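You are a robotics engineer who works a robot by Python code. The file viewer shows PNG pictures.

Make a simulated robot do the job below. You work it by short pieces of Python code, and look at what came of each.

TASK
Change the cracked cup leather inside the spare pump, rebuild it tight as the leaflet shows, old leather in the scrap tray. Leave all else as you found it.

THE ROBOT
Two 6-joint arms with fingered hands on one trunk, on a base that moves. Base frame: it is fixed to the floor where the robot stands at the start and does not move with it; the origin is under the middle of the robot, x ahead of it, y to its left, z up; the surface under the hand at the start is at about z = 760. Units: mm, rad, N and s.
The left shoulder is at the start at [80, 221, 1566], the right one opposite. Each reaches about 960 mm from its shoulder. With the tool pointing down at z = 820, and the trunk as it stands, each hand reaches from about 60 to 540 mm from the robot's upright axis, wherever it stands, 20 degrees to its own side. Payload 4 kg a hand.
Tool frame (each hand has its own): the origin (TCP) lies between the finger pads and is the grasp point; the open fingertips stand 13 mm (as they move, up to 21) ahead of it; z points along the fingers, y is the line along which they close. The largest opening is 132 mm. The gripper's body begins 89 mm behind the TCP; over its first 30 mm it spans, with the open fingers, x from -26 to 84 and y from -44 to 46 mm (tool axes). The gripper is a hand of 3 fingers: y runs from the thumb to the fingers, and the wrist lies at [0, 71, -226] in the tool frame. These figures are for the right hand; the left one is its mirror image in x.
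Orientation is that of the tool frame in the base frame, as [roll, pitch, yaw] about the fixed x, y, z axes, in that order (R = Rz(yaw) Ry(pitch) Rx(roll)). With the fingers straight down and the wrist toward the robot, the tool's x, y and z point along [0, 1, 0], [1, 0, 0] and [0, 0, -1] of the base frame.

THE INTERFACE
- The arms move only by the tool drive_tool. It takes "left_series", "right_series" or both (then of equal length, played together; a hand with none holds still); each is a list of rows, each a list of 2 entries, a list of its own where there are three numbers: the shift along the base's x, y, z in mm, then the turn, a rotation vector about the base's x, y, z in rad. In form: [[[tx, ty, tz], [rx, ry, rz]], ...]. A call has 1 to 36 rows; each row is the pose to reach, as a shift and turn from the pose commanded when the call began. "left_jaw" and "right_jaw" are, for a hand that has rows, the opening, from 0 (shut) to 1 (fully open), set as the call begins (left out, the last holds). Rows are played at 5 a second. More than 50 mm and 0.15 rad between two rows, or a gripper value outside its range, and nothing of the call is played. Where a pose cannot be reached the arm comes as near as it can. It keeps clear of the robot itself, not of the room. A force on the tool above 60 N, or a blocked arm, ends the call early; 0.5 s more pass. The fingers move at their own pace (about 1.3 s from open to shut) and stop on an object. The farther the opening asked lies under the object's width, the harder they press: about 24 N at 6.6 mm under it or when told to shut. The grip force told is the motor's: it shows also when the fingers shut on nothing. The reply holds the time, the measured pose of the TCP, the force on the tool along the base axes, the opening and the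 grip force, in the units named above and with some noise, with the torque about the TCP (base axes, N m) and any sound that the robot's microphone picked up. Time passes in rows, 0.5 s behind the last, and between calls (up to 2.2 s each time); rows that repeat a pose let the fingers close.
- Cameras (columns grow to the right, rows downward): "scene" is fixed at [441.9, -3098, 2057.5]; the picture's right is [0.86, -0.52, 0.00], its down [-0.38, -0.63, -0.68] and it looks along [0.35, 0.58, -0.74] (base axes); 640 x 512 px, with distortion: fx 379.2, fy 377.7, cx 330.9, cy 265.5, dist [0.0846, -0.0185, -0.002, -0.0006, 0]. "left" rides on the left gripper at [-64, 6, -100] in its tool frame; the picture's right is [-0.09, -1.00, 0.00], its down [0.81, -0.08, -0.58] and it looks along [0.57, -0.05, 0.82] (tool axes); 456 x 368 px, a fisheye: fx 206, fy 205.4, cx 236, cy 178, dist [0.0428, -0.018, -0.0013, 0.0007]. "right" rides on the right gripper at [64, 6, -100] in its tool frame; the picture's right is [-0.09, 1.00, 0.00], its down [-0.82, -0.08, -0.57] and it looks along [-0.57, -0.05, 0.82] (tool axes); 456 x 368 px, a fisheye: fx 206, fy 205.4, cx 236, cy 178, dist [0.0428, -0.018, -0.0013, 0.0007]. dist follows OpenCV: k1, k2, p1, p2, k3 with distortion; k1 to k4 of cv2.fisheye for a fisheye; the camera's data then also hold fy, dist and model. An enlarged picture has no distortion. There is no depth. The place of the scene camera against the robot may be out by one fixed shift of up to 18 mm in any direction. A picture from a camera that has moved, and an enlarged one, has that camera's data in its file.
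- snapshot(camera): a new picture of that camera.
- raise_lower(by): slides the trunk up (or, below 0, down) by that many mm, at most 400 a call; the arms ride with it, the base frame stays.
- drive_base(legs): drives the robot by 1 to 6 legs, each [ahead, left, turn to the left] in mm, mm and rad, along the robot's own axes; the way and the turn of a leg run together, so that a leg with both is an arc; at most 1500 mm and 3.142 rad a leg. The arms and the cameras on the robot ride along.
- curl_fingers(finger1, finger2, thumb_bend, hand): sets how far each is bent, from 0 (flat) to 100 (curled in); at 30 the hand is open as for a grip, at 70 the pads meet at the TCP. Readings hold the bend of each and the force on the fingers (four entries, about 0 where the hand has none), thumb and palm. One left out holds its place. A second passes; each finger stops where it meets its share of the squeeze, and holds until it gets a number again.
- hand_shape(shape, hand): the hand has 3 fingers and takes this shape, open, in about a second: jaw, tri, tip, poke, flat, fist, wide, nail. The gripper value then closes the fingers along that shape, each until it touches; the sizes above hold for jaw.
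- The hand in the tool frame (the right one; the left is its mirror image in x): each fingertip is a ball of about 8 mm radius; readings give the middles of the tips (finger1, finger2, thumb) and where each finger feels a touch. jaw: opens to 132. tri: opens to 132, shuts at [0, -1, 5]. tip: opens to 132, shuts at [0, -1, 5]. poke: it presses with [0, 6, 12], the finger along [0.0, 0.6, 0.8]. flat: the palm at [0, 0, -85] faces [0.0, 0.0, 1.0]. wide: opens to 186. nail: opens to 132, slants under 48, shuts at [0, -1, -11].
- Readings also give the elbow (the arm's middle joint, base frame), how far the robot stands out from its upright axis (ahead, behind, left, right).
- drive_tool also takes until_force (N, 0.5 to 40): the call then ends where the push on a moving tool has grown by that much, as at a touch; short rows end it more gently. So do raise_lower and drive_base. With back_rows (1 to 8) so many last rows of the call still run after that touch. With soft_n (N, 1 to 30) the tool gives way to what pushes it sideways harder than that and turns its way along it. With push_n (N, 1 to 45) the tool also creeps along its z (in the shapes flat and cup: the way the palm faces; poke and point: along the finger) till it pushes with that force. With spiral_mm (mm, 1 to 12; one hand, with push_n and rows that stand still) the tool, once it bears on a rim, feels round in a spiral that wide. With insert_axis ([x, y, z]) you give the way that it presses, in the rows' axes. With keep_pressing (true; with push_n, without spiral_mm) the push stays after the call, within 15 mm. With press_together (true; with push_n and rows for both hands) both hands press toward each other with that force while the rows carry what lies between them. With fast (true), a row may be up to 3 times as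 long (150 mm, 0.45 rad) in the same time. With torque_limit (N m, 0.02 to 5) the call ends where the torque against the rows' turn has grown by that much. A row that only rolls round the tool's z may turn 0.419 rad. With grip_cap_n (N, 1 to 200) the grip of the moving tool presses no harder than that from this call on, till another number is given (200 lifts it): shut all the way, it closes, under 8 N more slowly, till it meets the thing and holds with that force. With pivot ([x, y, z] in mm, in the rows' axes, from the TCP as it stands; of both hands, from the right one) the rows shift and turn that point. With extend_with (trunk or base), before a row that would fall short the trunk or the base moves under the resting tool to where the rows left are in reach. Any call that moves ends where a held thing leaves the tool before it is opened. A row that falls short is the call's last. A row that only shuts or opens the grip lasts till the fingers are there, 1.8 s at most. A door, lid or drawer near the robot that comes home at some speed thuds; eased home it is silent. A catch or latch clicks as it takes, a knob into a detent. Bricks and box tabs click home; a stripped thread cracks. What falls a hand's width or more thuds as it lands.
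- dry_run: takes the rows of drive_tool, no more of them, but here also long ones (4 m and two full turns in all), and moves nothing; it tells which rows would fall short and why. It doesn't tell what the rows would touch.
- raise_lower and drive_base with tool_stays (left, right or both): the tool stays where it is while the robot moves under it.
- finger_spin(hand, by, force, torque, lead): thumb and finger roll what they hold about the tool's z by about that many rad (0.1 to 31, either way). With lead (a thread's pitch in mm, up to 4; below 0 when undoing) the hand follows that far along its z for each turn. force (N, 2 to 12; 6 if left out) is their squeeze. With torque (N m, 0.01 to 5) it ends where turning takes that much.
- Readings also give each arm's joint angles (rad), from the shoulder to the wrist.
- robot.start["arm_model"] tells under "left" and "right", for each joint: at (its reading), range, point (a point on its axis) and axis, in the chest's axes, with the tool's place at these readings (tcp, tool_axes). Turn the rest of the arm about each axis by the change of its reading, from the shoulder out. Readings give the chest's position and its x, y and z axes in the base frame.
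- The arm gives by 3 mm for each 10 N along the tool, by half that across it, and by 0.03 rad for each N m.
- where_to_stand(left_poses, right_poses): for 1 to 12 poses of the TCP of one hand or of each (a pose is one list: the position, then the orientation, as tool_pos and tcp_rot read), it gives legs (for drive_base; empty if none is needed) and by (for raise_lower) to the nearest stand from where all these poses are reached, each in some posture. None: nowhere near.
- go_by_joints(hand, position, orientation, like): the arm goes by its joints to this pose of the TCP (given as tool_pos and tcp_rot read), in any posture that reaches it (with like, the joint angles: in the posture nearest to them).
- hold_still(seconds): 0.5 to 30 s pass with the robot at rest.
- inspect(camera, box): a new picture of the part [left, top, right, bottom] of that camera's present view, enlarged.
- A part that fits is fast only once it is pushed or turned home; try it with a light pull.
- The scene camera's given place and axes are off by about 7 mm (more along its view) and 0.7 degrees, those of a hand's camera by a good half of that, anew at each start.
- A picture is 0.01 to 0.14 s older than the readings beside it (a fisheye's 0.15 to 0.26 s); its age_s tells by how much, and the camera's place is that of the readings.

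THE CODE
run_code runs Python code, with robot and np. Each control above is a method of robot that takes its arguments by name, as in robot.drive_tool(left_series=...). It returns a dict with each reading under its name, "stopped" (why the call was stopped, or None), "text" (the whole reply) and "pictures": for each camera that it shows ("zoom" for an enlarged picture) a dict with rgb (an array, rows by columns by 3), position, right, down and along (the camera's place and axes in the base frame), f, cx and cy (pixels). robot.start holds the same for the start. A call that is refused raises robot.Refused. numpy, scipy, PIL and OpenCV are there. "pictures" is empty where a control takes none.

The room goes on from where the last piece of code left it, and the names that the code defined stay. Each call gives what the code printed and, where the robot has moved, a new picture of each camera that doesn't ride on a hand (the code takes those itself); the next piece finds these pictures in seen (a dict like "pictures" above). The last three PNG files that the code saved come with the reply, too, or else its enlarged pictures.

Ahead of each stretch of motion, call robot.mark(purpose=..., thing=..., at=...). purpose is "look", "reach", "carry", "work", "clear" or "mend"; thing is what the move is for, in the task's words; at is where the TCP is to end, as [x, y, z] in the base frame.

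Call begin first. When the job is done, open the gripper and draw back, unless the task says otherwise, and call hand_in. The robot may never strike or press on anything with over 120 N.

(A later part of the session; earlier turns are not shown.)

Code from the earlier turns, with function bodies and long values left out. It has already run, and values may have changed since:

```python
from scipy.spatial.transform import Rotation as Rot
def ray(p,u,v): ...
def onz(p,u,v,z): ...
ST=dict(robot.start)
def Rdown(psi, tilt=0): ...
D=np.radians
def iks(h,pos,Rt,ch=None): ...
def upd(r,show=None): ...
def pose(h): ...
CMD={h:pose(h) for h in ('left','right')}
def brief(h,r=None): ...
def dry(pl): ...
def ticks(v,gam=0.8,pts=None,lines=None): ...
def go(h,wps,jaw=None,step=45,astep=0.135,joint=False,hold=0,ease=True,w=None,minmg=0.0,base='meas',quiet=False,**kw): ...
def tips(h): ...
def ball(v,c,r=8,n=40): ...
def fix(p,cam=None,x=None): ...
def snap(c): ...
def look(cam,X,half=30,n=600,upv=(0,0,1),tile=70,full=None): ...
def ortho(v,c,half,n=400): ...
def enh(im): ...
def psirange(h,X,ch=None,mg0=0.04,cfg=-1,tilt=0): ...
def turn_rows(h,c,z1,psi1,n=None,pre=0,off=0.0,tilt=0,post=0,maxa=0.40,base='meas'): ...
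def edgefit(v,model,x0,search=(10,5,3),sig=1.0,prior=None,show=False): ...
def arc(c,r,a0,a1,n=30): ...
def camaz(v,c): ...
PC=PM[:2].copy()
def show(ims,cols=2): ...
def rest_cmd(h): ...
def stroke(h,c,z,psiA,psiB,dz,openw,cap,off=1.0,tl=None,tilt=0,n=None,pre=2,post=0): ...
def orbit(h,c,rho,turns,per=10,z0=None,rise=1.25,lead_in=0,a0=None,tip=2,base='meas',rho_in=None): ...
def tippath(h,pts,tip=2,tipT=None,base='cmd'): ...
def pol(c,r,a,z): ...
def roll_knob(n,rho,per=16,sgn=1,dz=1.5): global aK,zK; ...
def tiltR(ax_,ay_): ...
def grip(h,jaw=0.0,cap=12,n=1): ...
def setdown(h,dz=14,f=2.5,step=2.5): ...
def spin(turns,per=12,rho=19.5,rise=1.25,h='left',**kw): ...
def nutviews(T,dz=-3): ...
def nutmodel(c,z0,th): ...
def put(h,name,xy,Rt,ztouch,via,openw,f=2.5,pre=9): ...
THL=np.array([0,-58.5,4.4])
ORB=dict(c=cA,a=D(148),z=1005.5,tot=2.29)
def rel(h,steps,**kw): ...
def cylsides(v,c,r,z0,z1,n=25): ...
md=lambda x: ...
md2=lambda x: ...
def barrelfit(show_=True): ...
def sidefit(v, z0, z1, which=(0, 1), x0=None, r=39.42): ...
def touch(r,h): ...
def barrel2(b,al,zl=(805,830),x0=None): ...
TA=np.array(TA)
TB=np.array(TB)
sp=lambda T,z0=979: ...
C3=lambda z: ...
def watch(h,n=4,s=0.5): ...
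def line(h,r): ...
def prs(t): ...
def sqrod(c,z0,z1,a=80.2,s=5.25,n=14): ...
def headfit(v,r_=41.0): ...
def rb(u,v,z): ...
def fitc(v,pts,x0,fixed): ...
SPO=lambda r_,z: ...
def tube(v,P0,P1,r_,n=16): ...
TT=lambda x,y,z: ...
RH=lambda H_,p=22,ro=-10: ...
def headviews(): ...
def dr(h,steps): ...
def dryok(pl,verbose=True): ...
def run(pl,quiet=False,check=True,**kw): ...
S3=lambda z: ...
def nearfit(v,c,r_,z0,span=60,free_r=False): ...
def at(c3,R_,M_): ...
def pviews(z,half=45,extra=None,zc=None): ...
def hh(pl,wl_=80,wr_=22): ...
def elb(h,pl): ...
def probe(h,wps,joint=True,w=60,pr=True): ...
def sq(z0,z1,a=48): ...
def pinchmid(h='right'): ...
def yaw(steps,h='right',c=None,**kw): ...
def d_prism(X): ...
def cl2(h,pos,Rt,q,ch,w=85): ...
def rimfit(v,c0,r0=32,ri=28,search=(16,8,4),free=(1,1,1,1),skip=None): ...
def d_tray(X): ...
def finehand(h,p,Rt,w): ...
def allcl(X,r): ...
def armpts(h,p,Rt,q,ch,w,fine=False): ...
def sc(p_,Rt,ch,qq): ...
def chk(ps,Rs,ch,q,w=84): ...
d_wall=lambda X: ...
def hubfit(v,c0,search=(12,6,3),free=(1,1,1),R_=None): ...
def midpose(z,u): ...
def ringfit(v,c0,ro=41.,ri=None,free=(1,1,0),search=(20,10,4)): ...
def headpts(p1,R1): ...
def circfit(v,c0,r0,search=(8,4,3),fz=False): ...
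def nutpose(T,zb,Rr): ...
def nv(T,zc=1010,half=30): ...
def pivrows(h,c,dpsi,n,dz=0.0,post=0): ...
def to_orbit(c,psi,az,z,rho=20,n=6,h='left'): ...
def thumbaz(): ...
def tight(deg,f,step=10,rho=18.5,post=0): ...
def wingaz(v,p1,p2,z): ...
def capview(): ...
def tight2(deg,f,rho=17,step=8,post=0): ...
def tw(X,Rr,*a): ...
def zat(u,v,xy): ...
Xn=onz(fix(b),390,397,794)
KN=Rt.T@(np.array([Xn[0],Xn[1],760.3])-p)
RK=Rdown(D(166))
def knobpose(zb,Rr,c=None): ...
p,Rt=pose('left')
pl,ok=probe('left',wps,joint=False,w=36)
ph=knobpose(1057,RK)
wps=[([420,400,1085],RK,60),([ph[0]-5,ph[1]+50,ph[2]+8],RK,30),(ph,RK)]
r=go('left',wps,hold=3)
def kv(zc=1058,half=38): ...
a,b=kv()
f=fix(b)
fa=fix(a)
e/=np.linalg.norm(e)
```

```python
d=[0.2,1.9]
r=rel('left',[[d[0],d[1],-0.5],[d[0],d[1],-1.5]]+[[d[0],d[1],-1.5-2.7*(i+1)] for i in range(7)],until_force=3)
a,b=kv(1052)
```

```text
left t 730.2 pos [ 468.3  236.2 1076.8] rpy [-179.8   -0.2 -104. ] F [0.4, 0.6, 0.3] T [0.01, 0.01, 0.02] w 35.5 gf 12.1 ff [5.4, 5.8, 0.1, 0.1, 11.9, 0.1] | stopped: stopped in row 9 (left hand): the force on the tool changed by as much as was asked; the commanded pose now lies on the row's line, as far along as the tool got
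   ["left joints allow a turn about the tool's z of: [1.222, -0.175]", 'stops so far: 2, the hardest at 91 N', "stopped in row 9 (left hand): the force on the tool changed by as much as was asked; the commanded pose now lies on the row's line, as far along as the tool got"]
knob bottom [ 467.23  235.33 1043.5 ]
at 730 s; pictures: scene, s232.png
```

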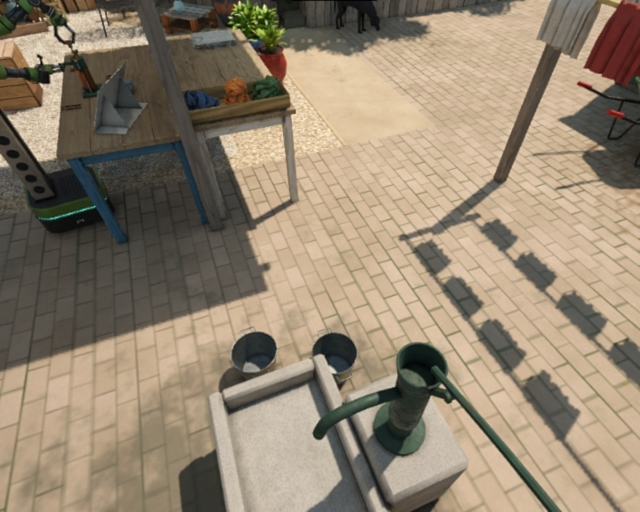

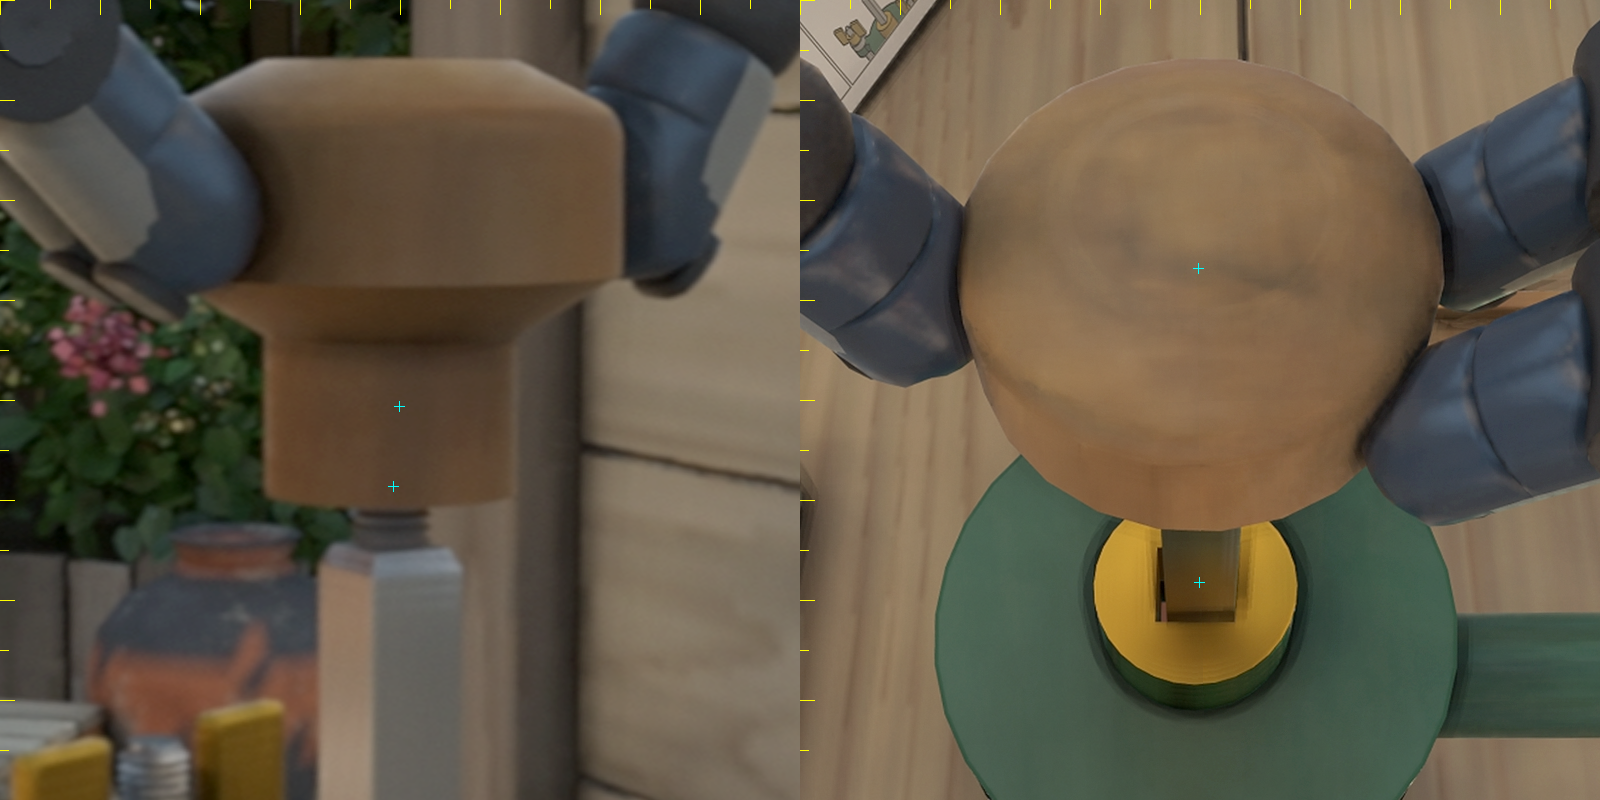

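```python
p,Rt=pose('left'); cK=p+Rt@KN; print(cK)
robot.mark(purpose='work',thing='knob',at=list(p))
pl=pivrows('left',cK,D(-66),4,post=0)
r=run(pl,push_n=3,torque_limit=0.35)
a,b=kv(1052)
```

```text
[ 467.23  235.33 1043.5 ]
left t 731.8 pos [ 469.   233.9 1075.9] rpy [-179.6    0.1 -170.1] F [2.6, -0.2, 1.9] T [0.01, -0.01, 0.06] w 35.5 gf 12.2 ff [6.0, 5.8, 0.0, 0.0, 12.6, 0.1] | stopped: None
   ["left joints allow a turn about the tool's z of: [0.0, -1.222]", 'stops so far: 2, the hardest at 91 N']
knob bottom [ 467.92  234.45 1042.59]
at 732 s; pictures: scene, s233.png
```

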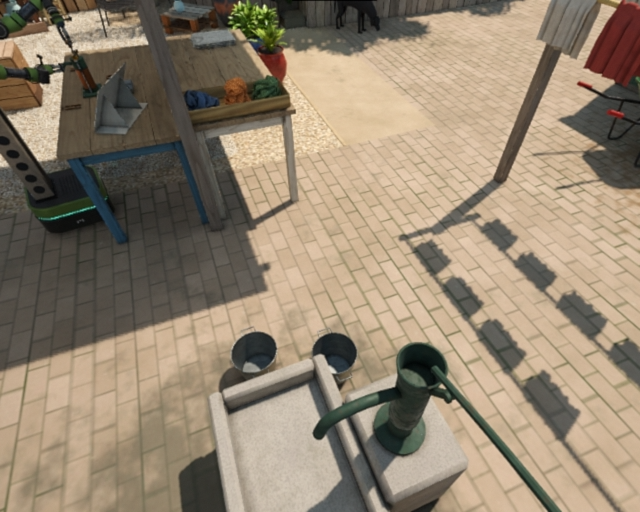

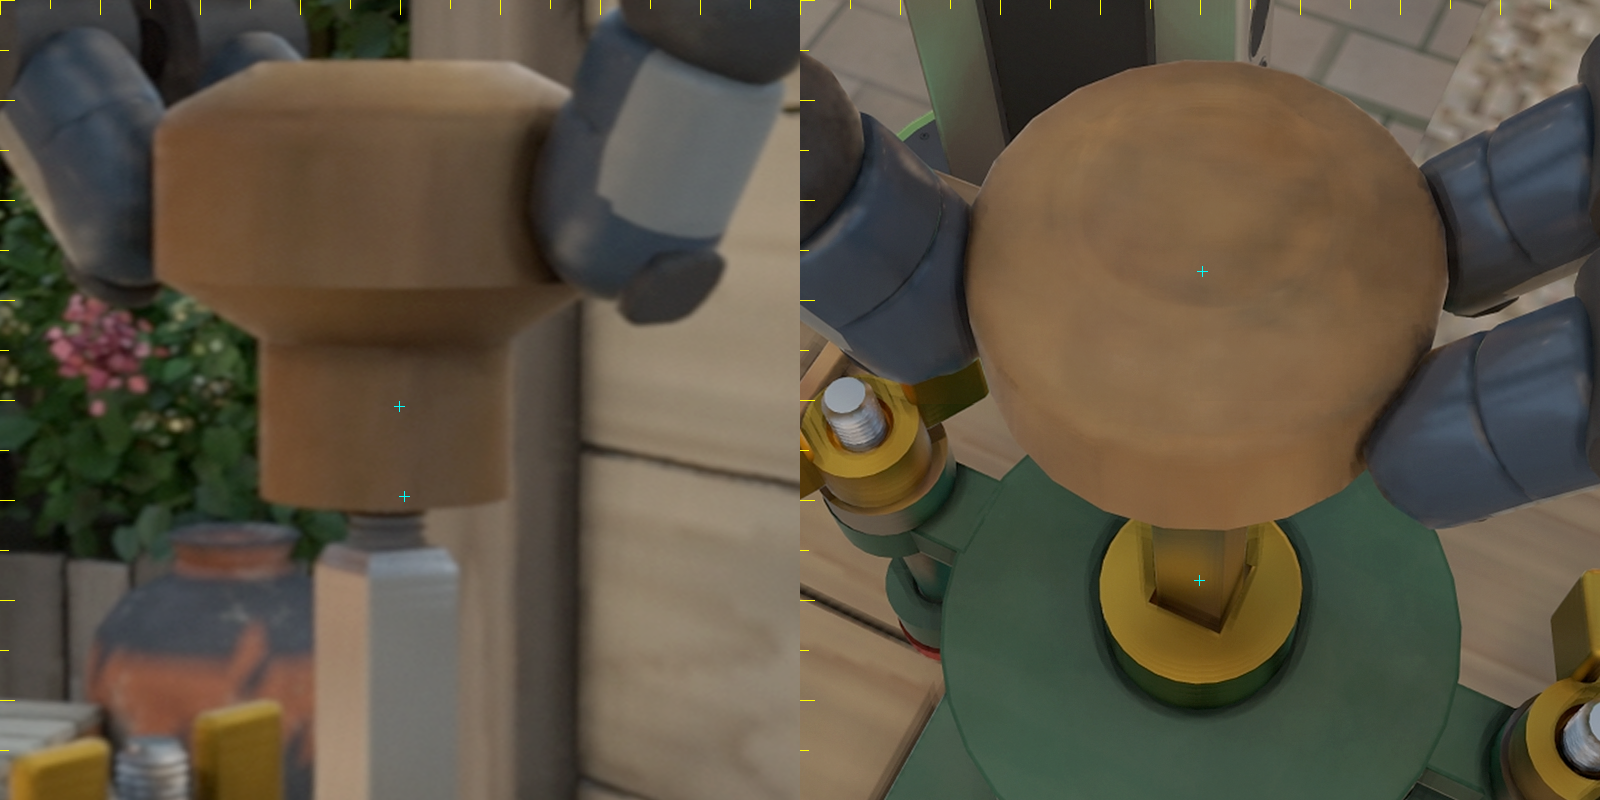

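```python
cK=np.array([467.4,234.7]); CMD['left']=pose('left')
r=stroke('left',cK,1076.0,D(167),D(100),-0.3,52,20,off=1.0,tl=0.35,pre=3)
a,b=kv(1052)
```

```text
t 735.7 [ 467.2  234.5 1074.2] [ 467.3  234.1 1074. ] psi 100.6 F [2.7, -1.7, 0.3] T [0.06, 0.01, 0.02] w 35.8 20.6 None []
knob bottom [ 465.99  234.94 1040.71]
at 736 s; pictures: scene, s234.png
```

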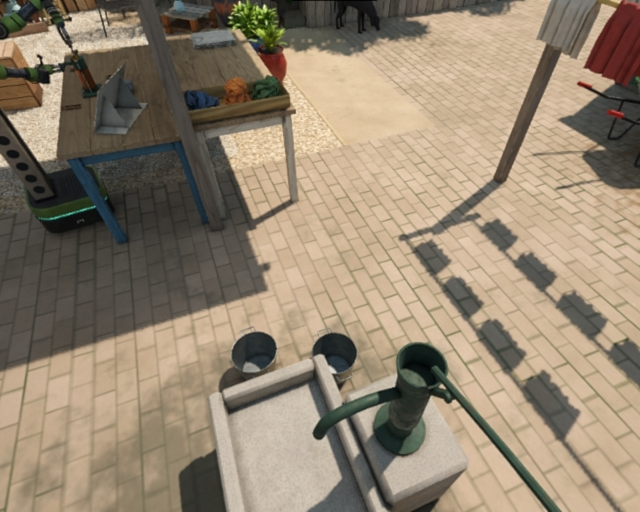

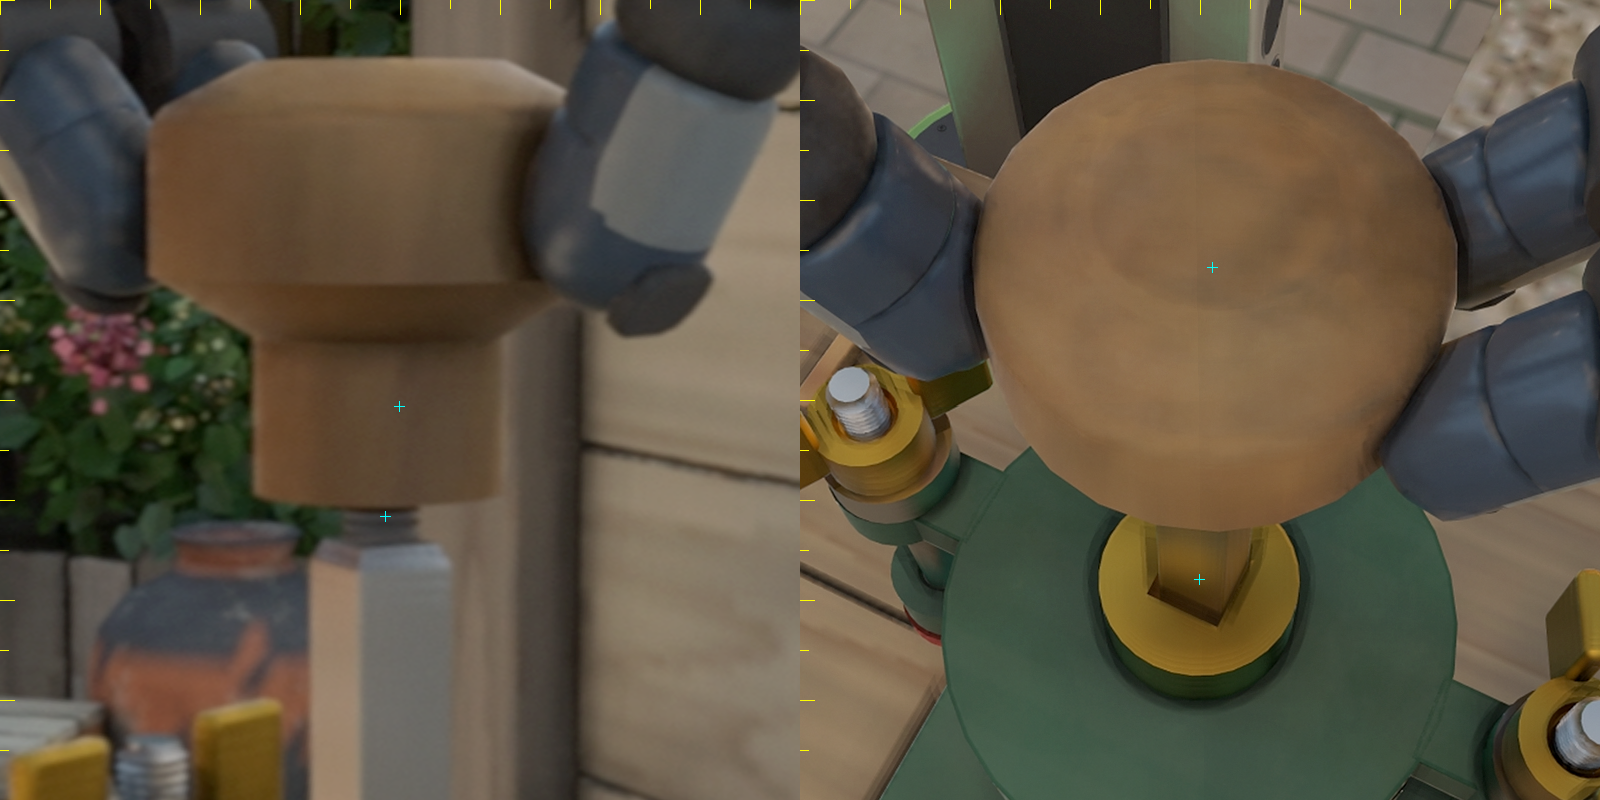

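```python
ORB.update(c=np.array([466.9,234.8,1070.]),a=D(300),z=1070.0,tot=0.0)
for ps in (125,135,145):
    Rr=Rdown(D(ps)); print(ps,[round(max([mg for q,mg in iks('left',pol(ORB['c'],26,D(az),1070)-Rr@THL,Rr) if q[5]<0] or [-9]),2) for az in range(0,360,45)])
p0,R0_=pose('left'); R1_=Rdown(D(133)); t0=p0+R0_@THL; t1=pol(ORB['c'],32,D(300),1070)
sl=Rot.from_matrix(R1_@R0_.T).as_rotvec(); P_=[];R_=[]
for u,v in ((0.2,0.05),(0.42,0.25),(0.64,0.55),(0.86,0.85),(1,1)):
    Rr=Rot.from_rotvec(sl*u).as_matrix()@R0_; tt=pol(ORB['c'],58.5+(32-58.5)*v,D(280.6+(300-280.6)*u),1070); P_.append(tt-Rr@THL); R_.append(Rr)
pl={'left':dict(P=P_,R=R_,p0=p0,R0=R0_)}; print(np.round(P_,1))
r=run(pl,left_jaw=0.76,grip_cap_n=200); print(thumbaz(),tips('left')[2])
def kv2():
    a=look('right',C3(1052),half=38,n=800); b=look('left',C3(1066),half=44,n=800,upv=-pose('left')[1][:,0])
    show([ticks(a,pts=[C3(1037.5)],lines=[ball(a,tips('left')[2])]),ticks(b,pts=[C3(1076)],lines=[ball(b,tips('left')[2])])]); return a,b
a,b=kv2()
```

```text
125 [0.27, 0.24, 0.21, 0.21, 0.23, 0.27, 0.29, 0.29]
135 [0.37, 0.34, 0.32, 0.32, 0.34, 0.38, 0.4, 0.39]
145 [0.45, 0.45, 0.41, 0.36, 0.33, 0.33, 0.37, 0.42]
[[ 464.1  235.4 1074.6]
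 [ 459.6  239.  1074.5]
 [ 453.7  244.3 1074.5]
 [ 447.   248.6 1074.4]
 [ 443.   249.9 1074.4]]
left t 737.3 pos [ 441.9  250.1 1073.7] rpy [ 179.7    0.1 -137.5] F [0.2, -0.1, 0.0] T [0.02, 0.03, 0.0] w 100.6 gf 0.0 ff [0.0, 0.1, 0.0, 0.0, 0.0, 0.0] | stopped: None
   ["left joints allow a turn about the tool's z of: [0.524, -0.698]", 'stops so far: 2, the hardest at 91 N']
(np.float64(-61.10470172865284), np.float64(33.759389554972465)) [ 483.21  205.24 1069.72]
at 737 s; pictures: scene, s235.png
```

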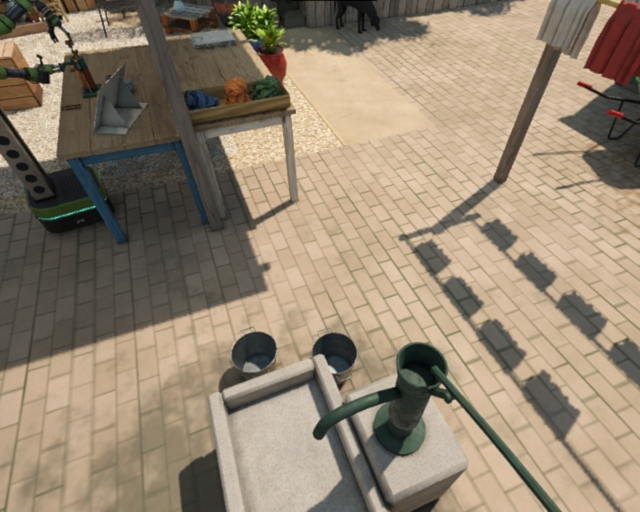

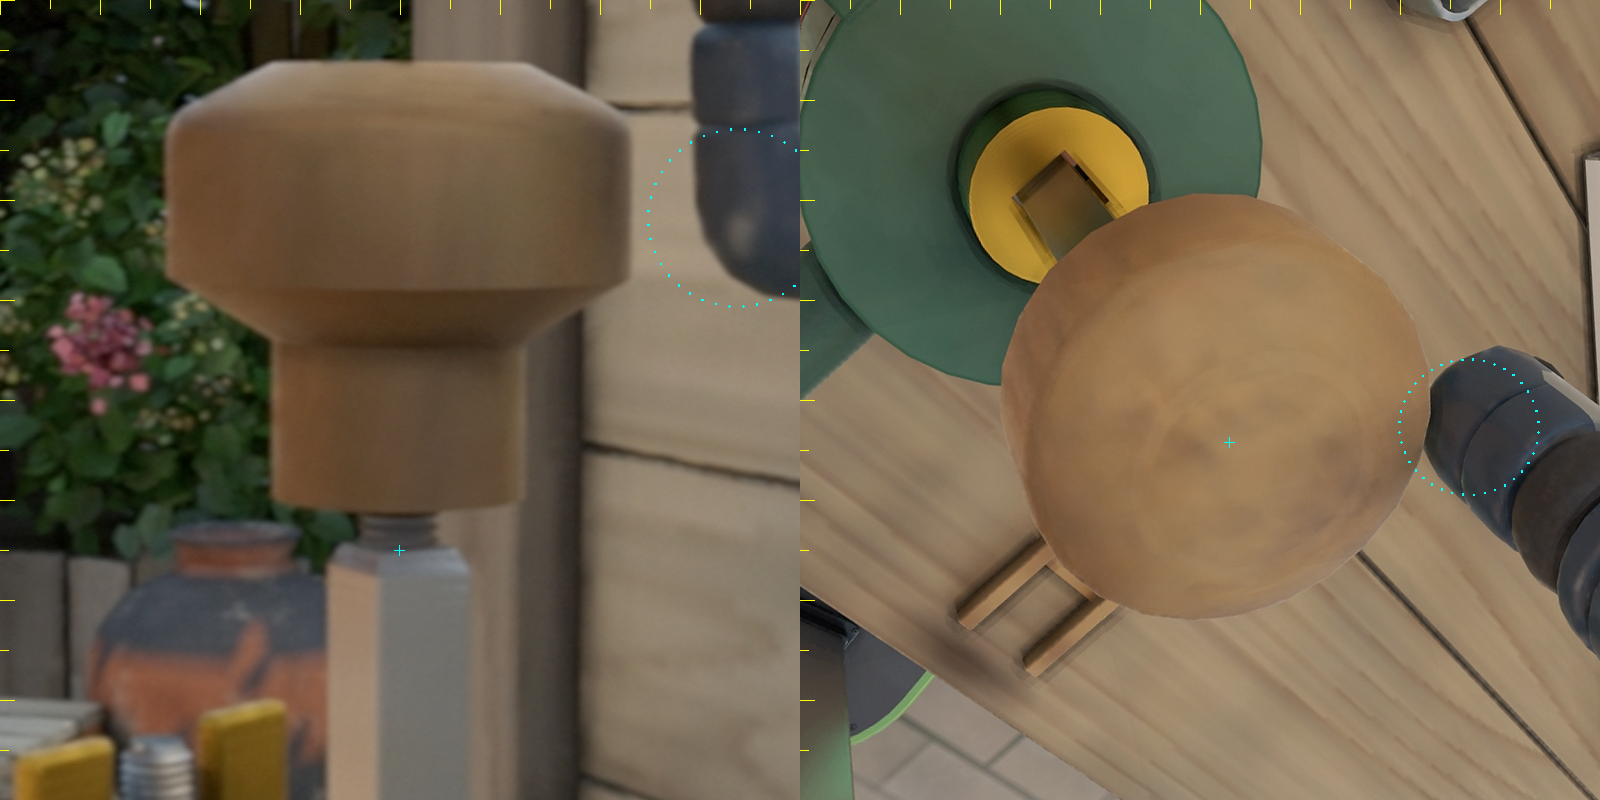

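```python
r=spin(-2.0,per=14,rho=23.5,rise=1.5)
a,b=kv2()
```

```text
left t 743.5 pos [ 440.5  256.1 1071.9] rpy [-179.9    0.1 -137.2] F [4.0, -2.8, 1.5] T [-0.08, -0.08, 0.07] w 102.1 gf 0.1 ff [0.0, 0.0, 0.1, 0.0, 3.6, 0.1] | stopped: None
   ["left joints allow a turn about the tool's z of: [0.524, -0.698]", 'stops so far: 2, the hardest at 91 N']
thumb [ 482.82  210.91 1068.06] rho 28.7 az -56 (cmd -60) turns -2.00
at 744 s; pictures: scene, s236.png
```

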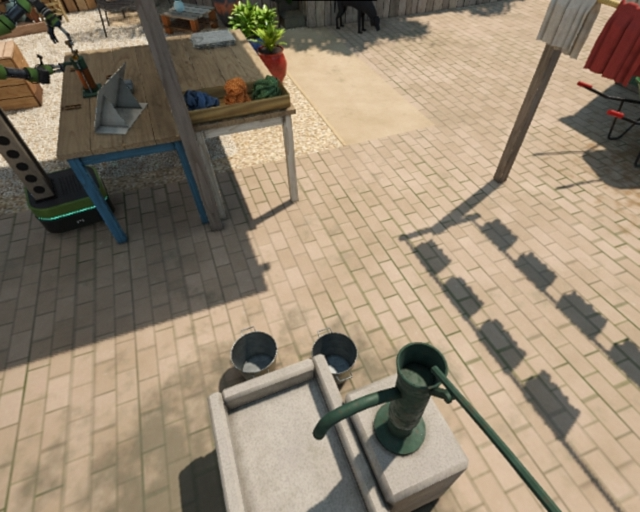

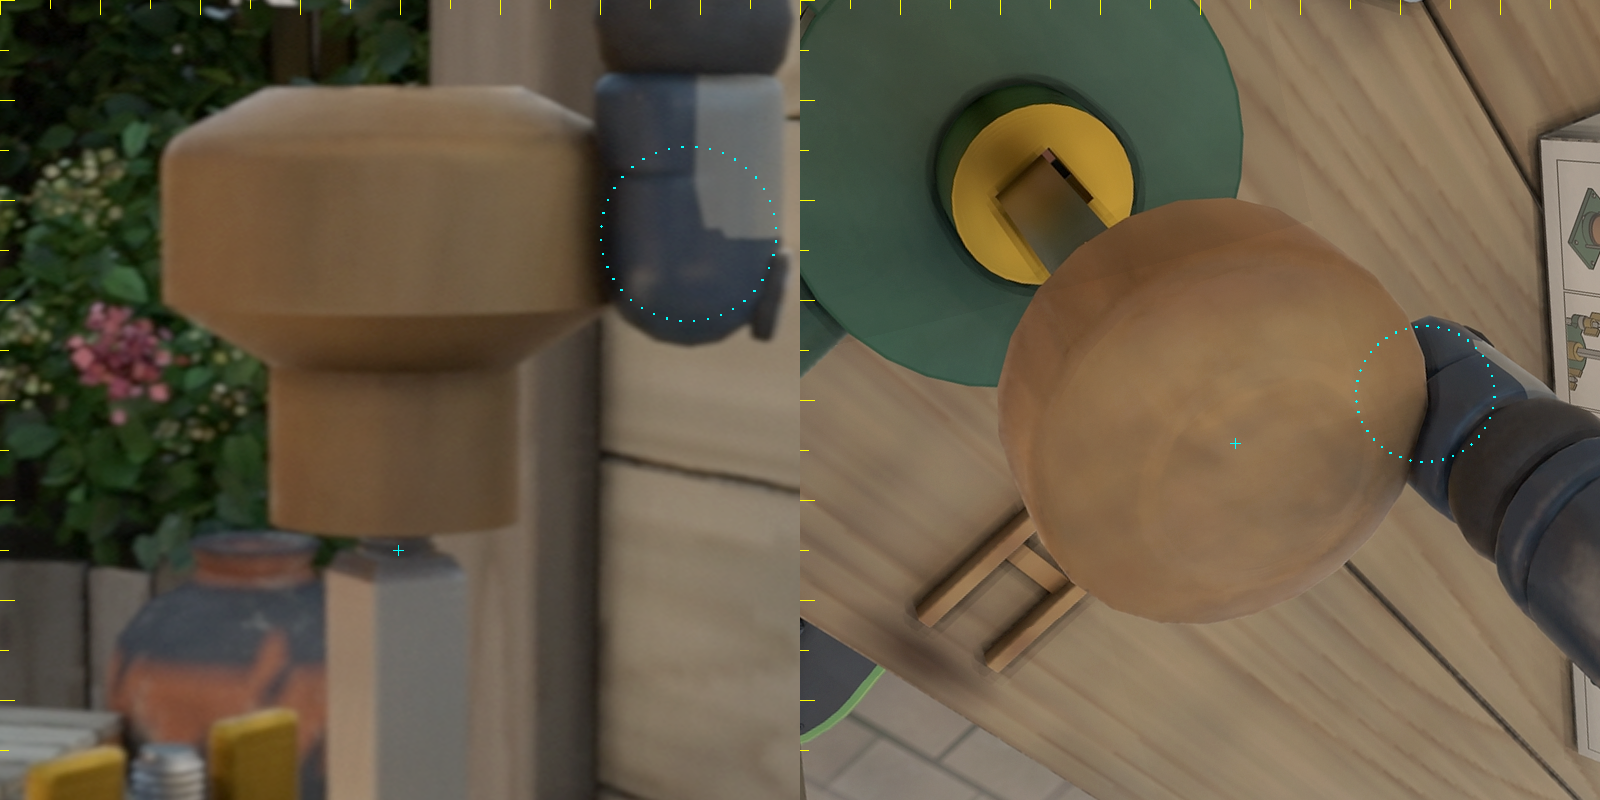

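```python
r=spin(-2.5,per=14,rho=21.5,rise=0.9)
a,b=kv2()
```

```text
left t 751.4 pos [ 413.8  296.3 1067.9] rpy [-180.    -0.1 -137.5] F [-3.4, 2.7, -1.8] T [0.0, -0.01, -0.08] w 97.3 gf 0.1 ff [0.1, 0.0, 0.0, 0.1, 4.6, 0.0] | stopped: None
   ["left joints allow a turn about the tool's z of: [0.349, -0.873]", 'stops so far: 2, the hardest at 91 N']
thumb [ 450.09  256.31 1063.03] rho 27.3 az 128 (cmd 120) turns -4.50
at 752 s; pictures: scene, s237.png
```

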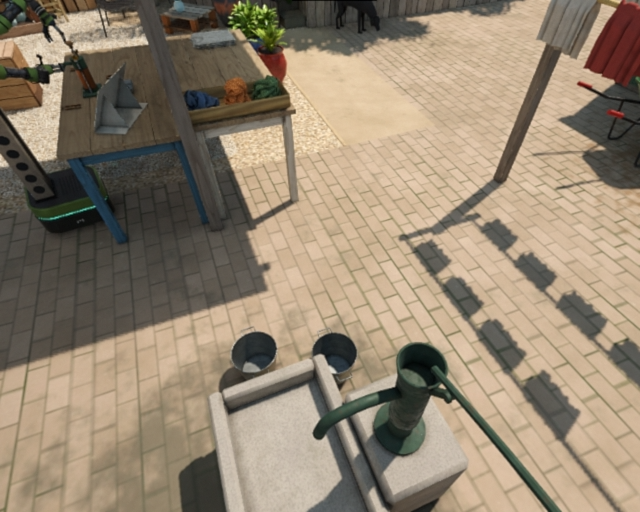

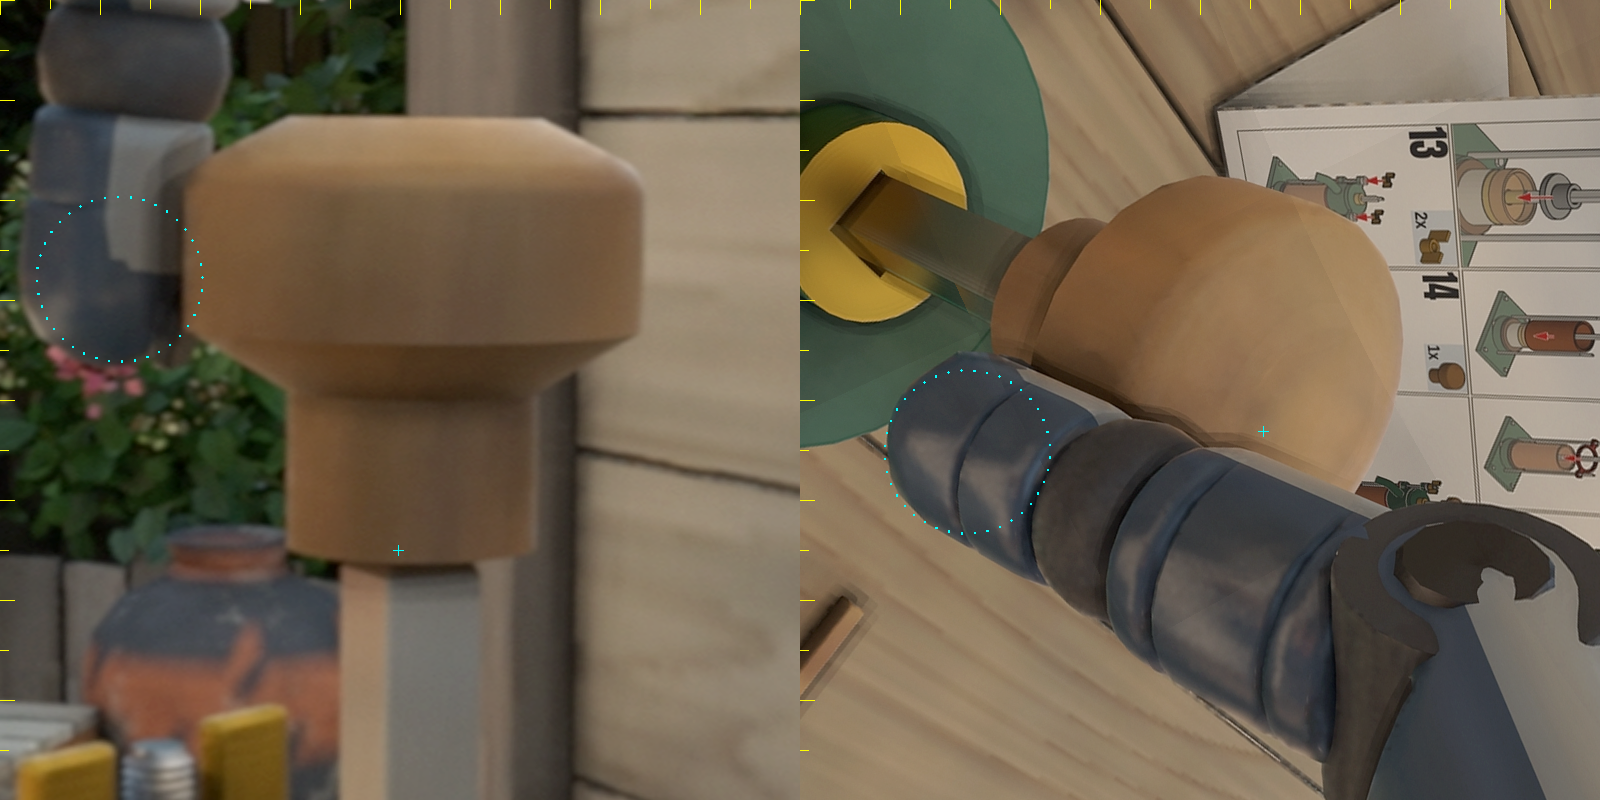

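```python
o=ORB; pts=[pol(o['c'],21.5,o['a']-np.pi*(i+1)/7,o['z']) for i in range(7)]
pl=tippath('left',pts,tipT=THL); L=pl['left']; pa=L['P'][-1]; Ra=L['R'][-1]; R1_=Rdown(D(166)); pb=np.array([cK[0],cK[1],1070.8])-1.0*R1_[:,1]
sl=Rot.from_matrix(R1_@Ra.T).as_rotvec()
for u,v in ((0.1,0.3),(0.32,0.6),(0.55,0.85),(0.78,0.97),(1,1)):
    L['P'].append(pa+(pb-pa)*v); L['R'].append(Rot.from_rotvec(sl*u).as_matrix()@Ra)
L['P'].append(pb); L['R'].append(R1_)
print([round(float(np.hypot(*((p_+R_@THL)[:2]-o['c'][:2]))),1) for p_,R_ in zip(L['P'],L['R'])])
r=run(pl)
a,b=kv2()
```

```text
[21.5, 21.5, 21.5, 21.5, 21.5, 21.5, 21.5, 32.5, 44.2, 54.2, 58.9, 60.0, 60.0]
left t 753.7 pos [ 445.5  272.4 1076.2] rpy [ 179.8    2.5 -132.8] F [-0.5, -0.2, 0.5] T [0.07, 0.0, -0.01] w 100.7 gf 0.1 ff [0.0, 0.0, 0.1, 0.0, 0.0, 0.0] | stopped: stopped in row 9 (left hand): the force on the tool passed its limit at 63 N (the readings are from after the stop); the commanded pose is now the measured one
   ["left joints allow a turn about the tool's z of: [0.524, -0.698]", 'stops so far: 3, the hardest at 91 N', 'stopped in row 9 (left hand): the force on the tool passed its limit at 63 N (the readings are from after the stop); the commanded pose is now the measured one']
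at 754 s; hardest force stop 63 N; pictures: scene, s238.png
```

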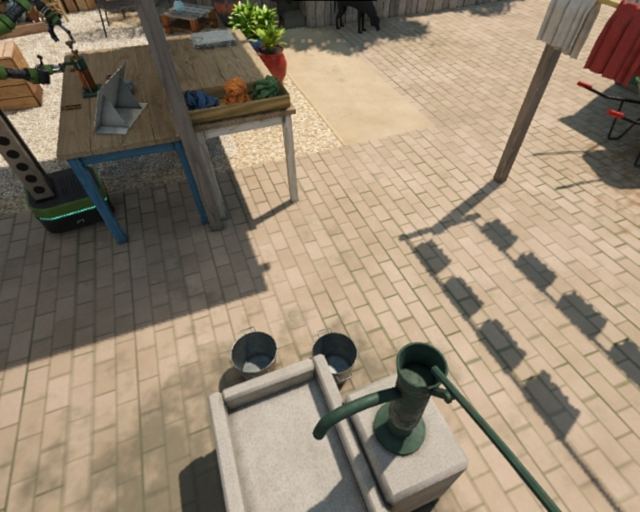

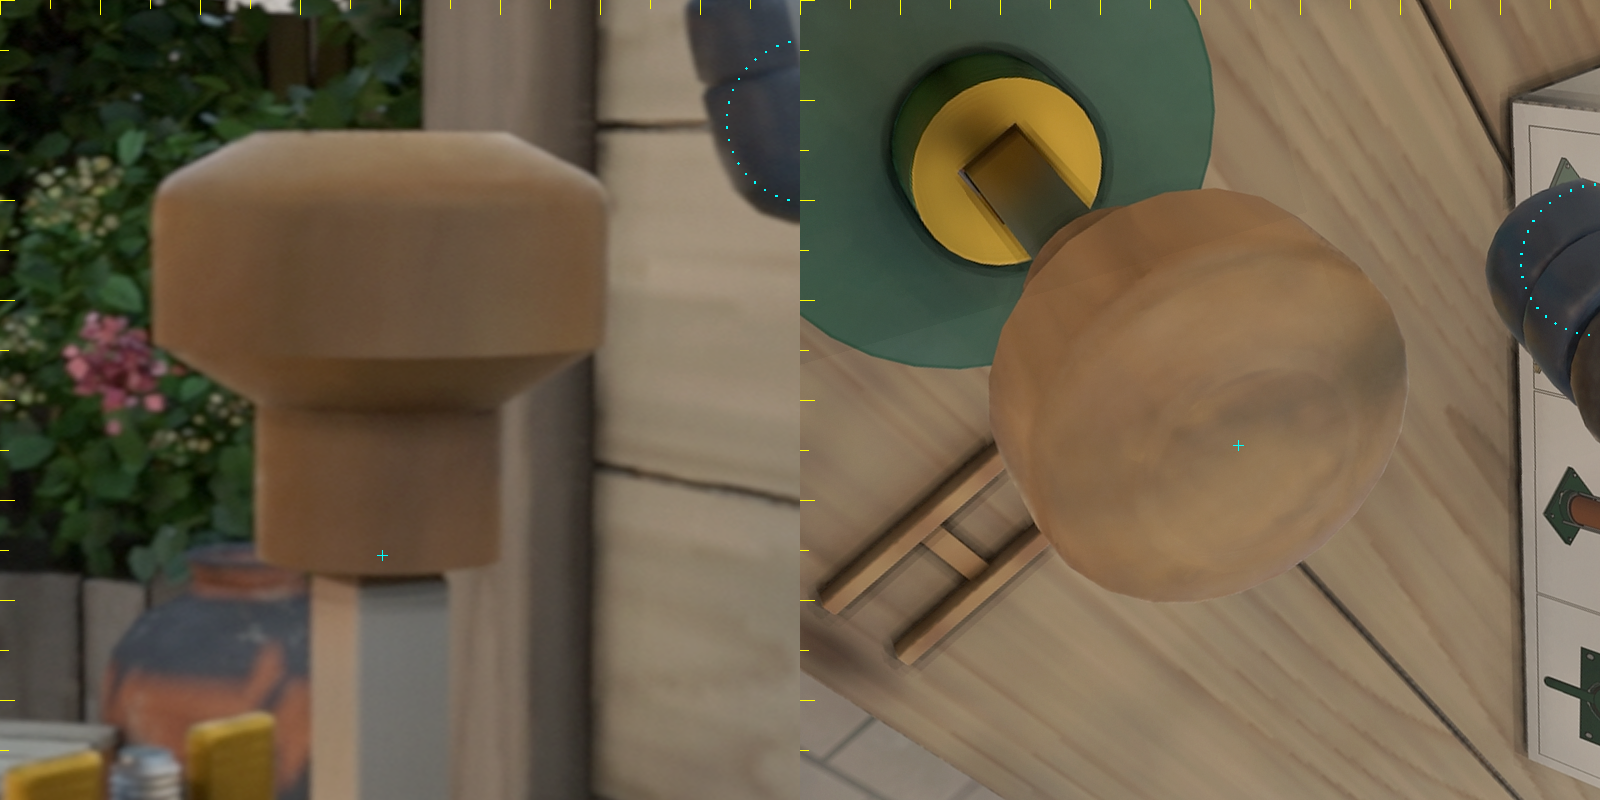

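```python
print(r['text'])
a=look('right',C3(960),half=140,n=1000); b=look('left',C3(960),half=110,n=1000,upv=-pose('left')[1][:,0])
show([ticks(a,gam=0.7,pts=[TA,TB,C3(1037.5)]),ticks(b,gam=0.7,pts=[TA,TB])])
```

```text
t: 753.7
left_tool_pos: [445.5, 272.4, 1076.2]
left_tcp_rot: [3.138, 0.044, -2.318]
left_contact_force: [-0.5, -0.2, 0.5]
left_torque: [0.07, 0.0, -0.01]
left_grip_width: 100.7
left_gripper_force: 0.1
left_shape: jaw
left_bend: [43.0, 43.0, 36.0]
left_finger forces: [0.0, 0.0, 0.1, 0.0, 0.0, 0.0]
left_fingertips: [[-12.4, 53.7, 5.7], [11.9, 53.3, 4.3], [-0.7, -82.6, -3.5]]
left_joint angles: [0.314, -0.103, 0.0, 2.115, 0.574, -1.588, 2.208]
left_elbow: [79.8, 221.4, 1186.6]
right_tool_pos: [346.6, 75.3, 1002.2]
right_tcp_rot: [3.12, -1.434, 0.854]
right_contact_force: [-0.3, -1.1, -0.2]
right_torque: [0.0, 0.0, 0.02]
right_grip_width: 29.5
right_gripper_force: 0.1
right_shape: nail
right_bend: [66.0, 66.0, 48.0]
right_finger forces: [0.0, 0.0, 0.0, 0.0, 0.0, 0.0]
right_fingertips: [[11.9, 23.0, -10.7], [-11.9, 23.3, -11.0], [0.0, -24.7, -10.5]]
right_joint angles: [-0.482, -0.382, 0.0, 1.55, 1.677, -1.059, -0.318]
right_elbow: [-14.2, -271.3, 1204.0]
left joints allow a turn about the tool's z of: [0.524, -0.698]
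trunk travel left (down, up): [-818.0, 22.0]
robot x, y, heading: [-5.3, -2.9, -0.007]
stands out: [522.0, 290.0, 377.0, 347.0]
chest position: [-1.5, -8.2, 1564.8]
chest axes: [[1.0, -0.0051, 0.0002], [0.0051, 1.0, 0.0039], [-0.0002, -0.0039, 1.0]]
stops so far: 3, the hardest at 91 N
stopped in row 9 (left hand): the force on the tool passed its limit at 63 N (the readings are from after the stop); the commanded pose is now the measured one
scaled 0.975
at 754 s; pictures: s239.png
```

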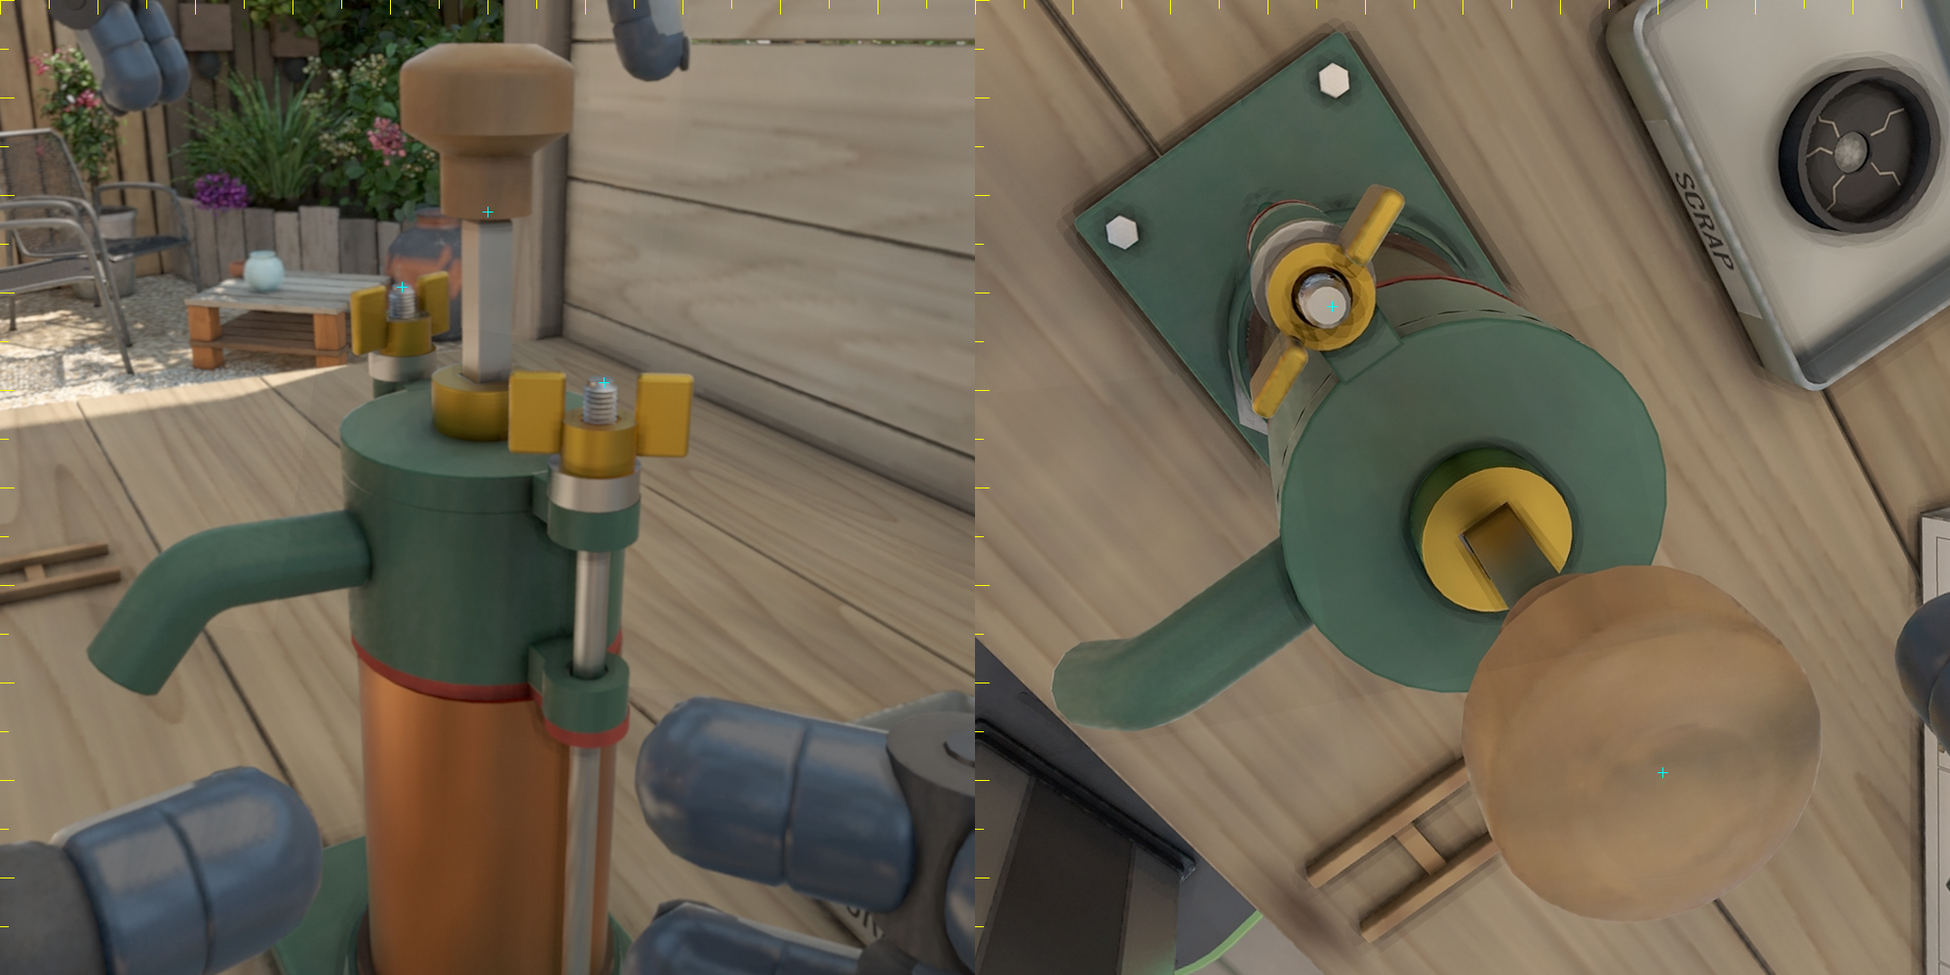

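```python
R1_=Rdown(D(165)); pb=np.array([cK[0],cK[1],1071.0])-1.0*R1_[:,1]
robot.mark(purpose='reach',thing='knob',at=list(pb))
r=go('left',[(pb,R1_)],jaw=0.97,step=20,hold=2)
print(ST['left_fingertips'],ST['chest position'],ST['robot x, y, heading'])
a,b=kv2()
```

```text
left rows 7 min margin 0.22@4 max dq 0.16 q [ 0.13 -0.1   0.    2.1   0.26 -1.34  2.78] {'rod': 29}
left t 755.5 pos [ 468.   243.1 1067.9] rpy [-179.7   -0.7 -105.4] F [1.3, 0.3, 1.0] T [0.01, 0.05, 0.0] w 128.9 gf 0.1 ff [0.0, 0.1, 0.1, 0.0, 0.1, 0.0] | stopped: None
   ["left joints allow a turn about the tool's z of: [1.222, -0.175]", 'stops so far: 3, the hardest at 91 N']
[[-12.6, 71.6, 4.6], [12.5, 70.6, 5.0], [-0.2, -73.0, 5.4]] [-0.3, 0.2, 1564.6] [0.9, -0.5, -0.003]
at 756 s; pictures: scene, s240.png
```

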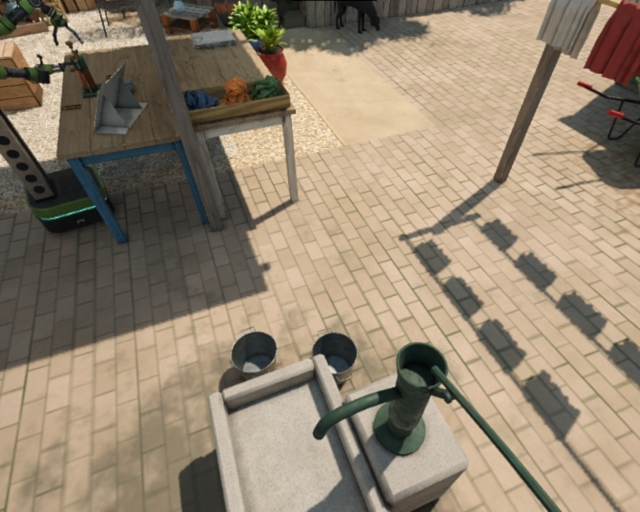

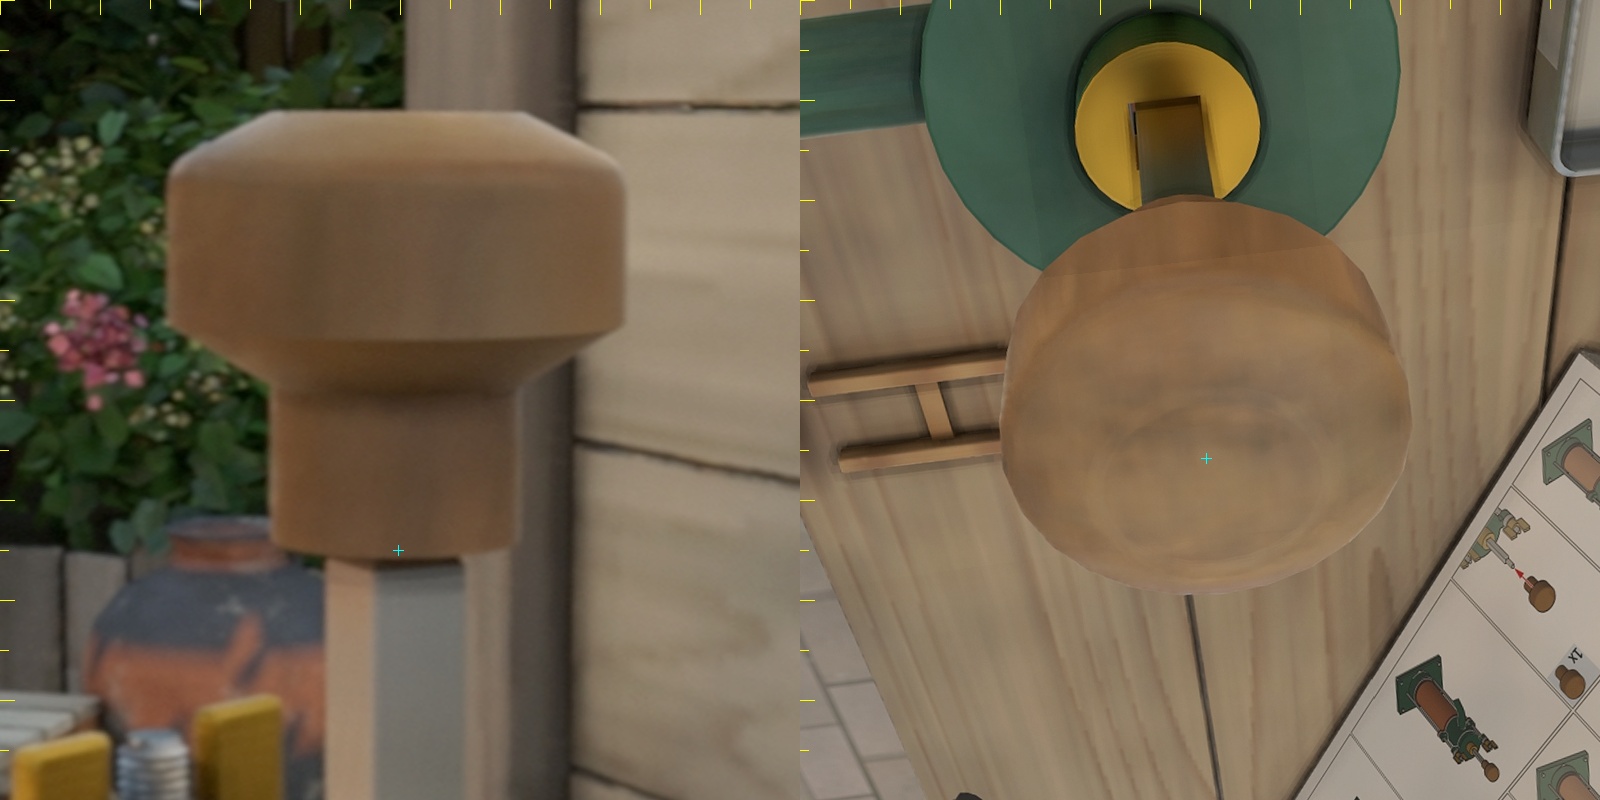

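```python
r=go('left',[(pb,R1_)],jaw=62/132,step=5,hold=3)
print(ST['left_fingertips'],ST['chest position'],ST['robot x, y, heading'])
a,b=kv2()
```

```text
left rows 5 min margin 0.20@1 max dq 0.02 q [ 0.1  -0.1   0.    2.1   0.24 -1.34  2.8 ] {'rod': 26, 'nutB': 53}
left t 757.1 pos [ 470.8  234.4 1071.7] rpy [ 179.6    0.4 -105.3] F [0.1, 0.1, 0.4] T [-0.01, 0.01, 0.0] w 56.2 gf 0.1 ff [0.0, 0.0, 0.0, 0.0, 0.1, 0.0] | stopped: None
   ["left joints allow a turn about the tool's z of: [1.222, -0.175]", 'stops so far: 3, the hardest at 91 N']
[[-12.2, 35.1, 4.6], [12.5, 35.8, 5.2], [-0.5, -37.5, 2.1]] [-0.4, -0.1, 1564.6] [0.9, -0.6, -0.003]
at 757 s; pictures: scene, s241.png
```

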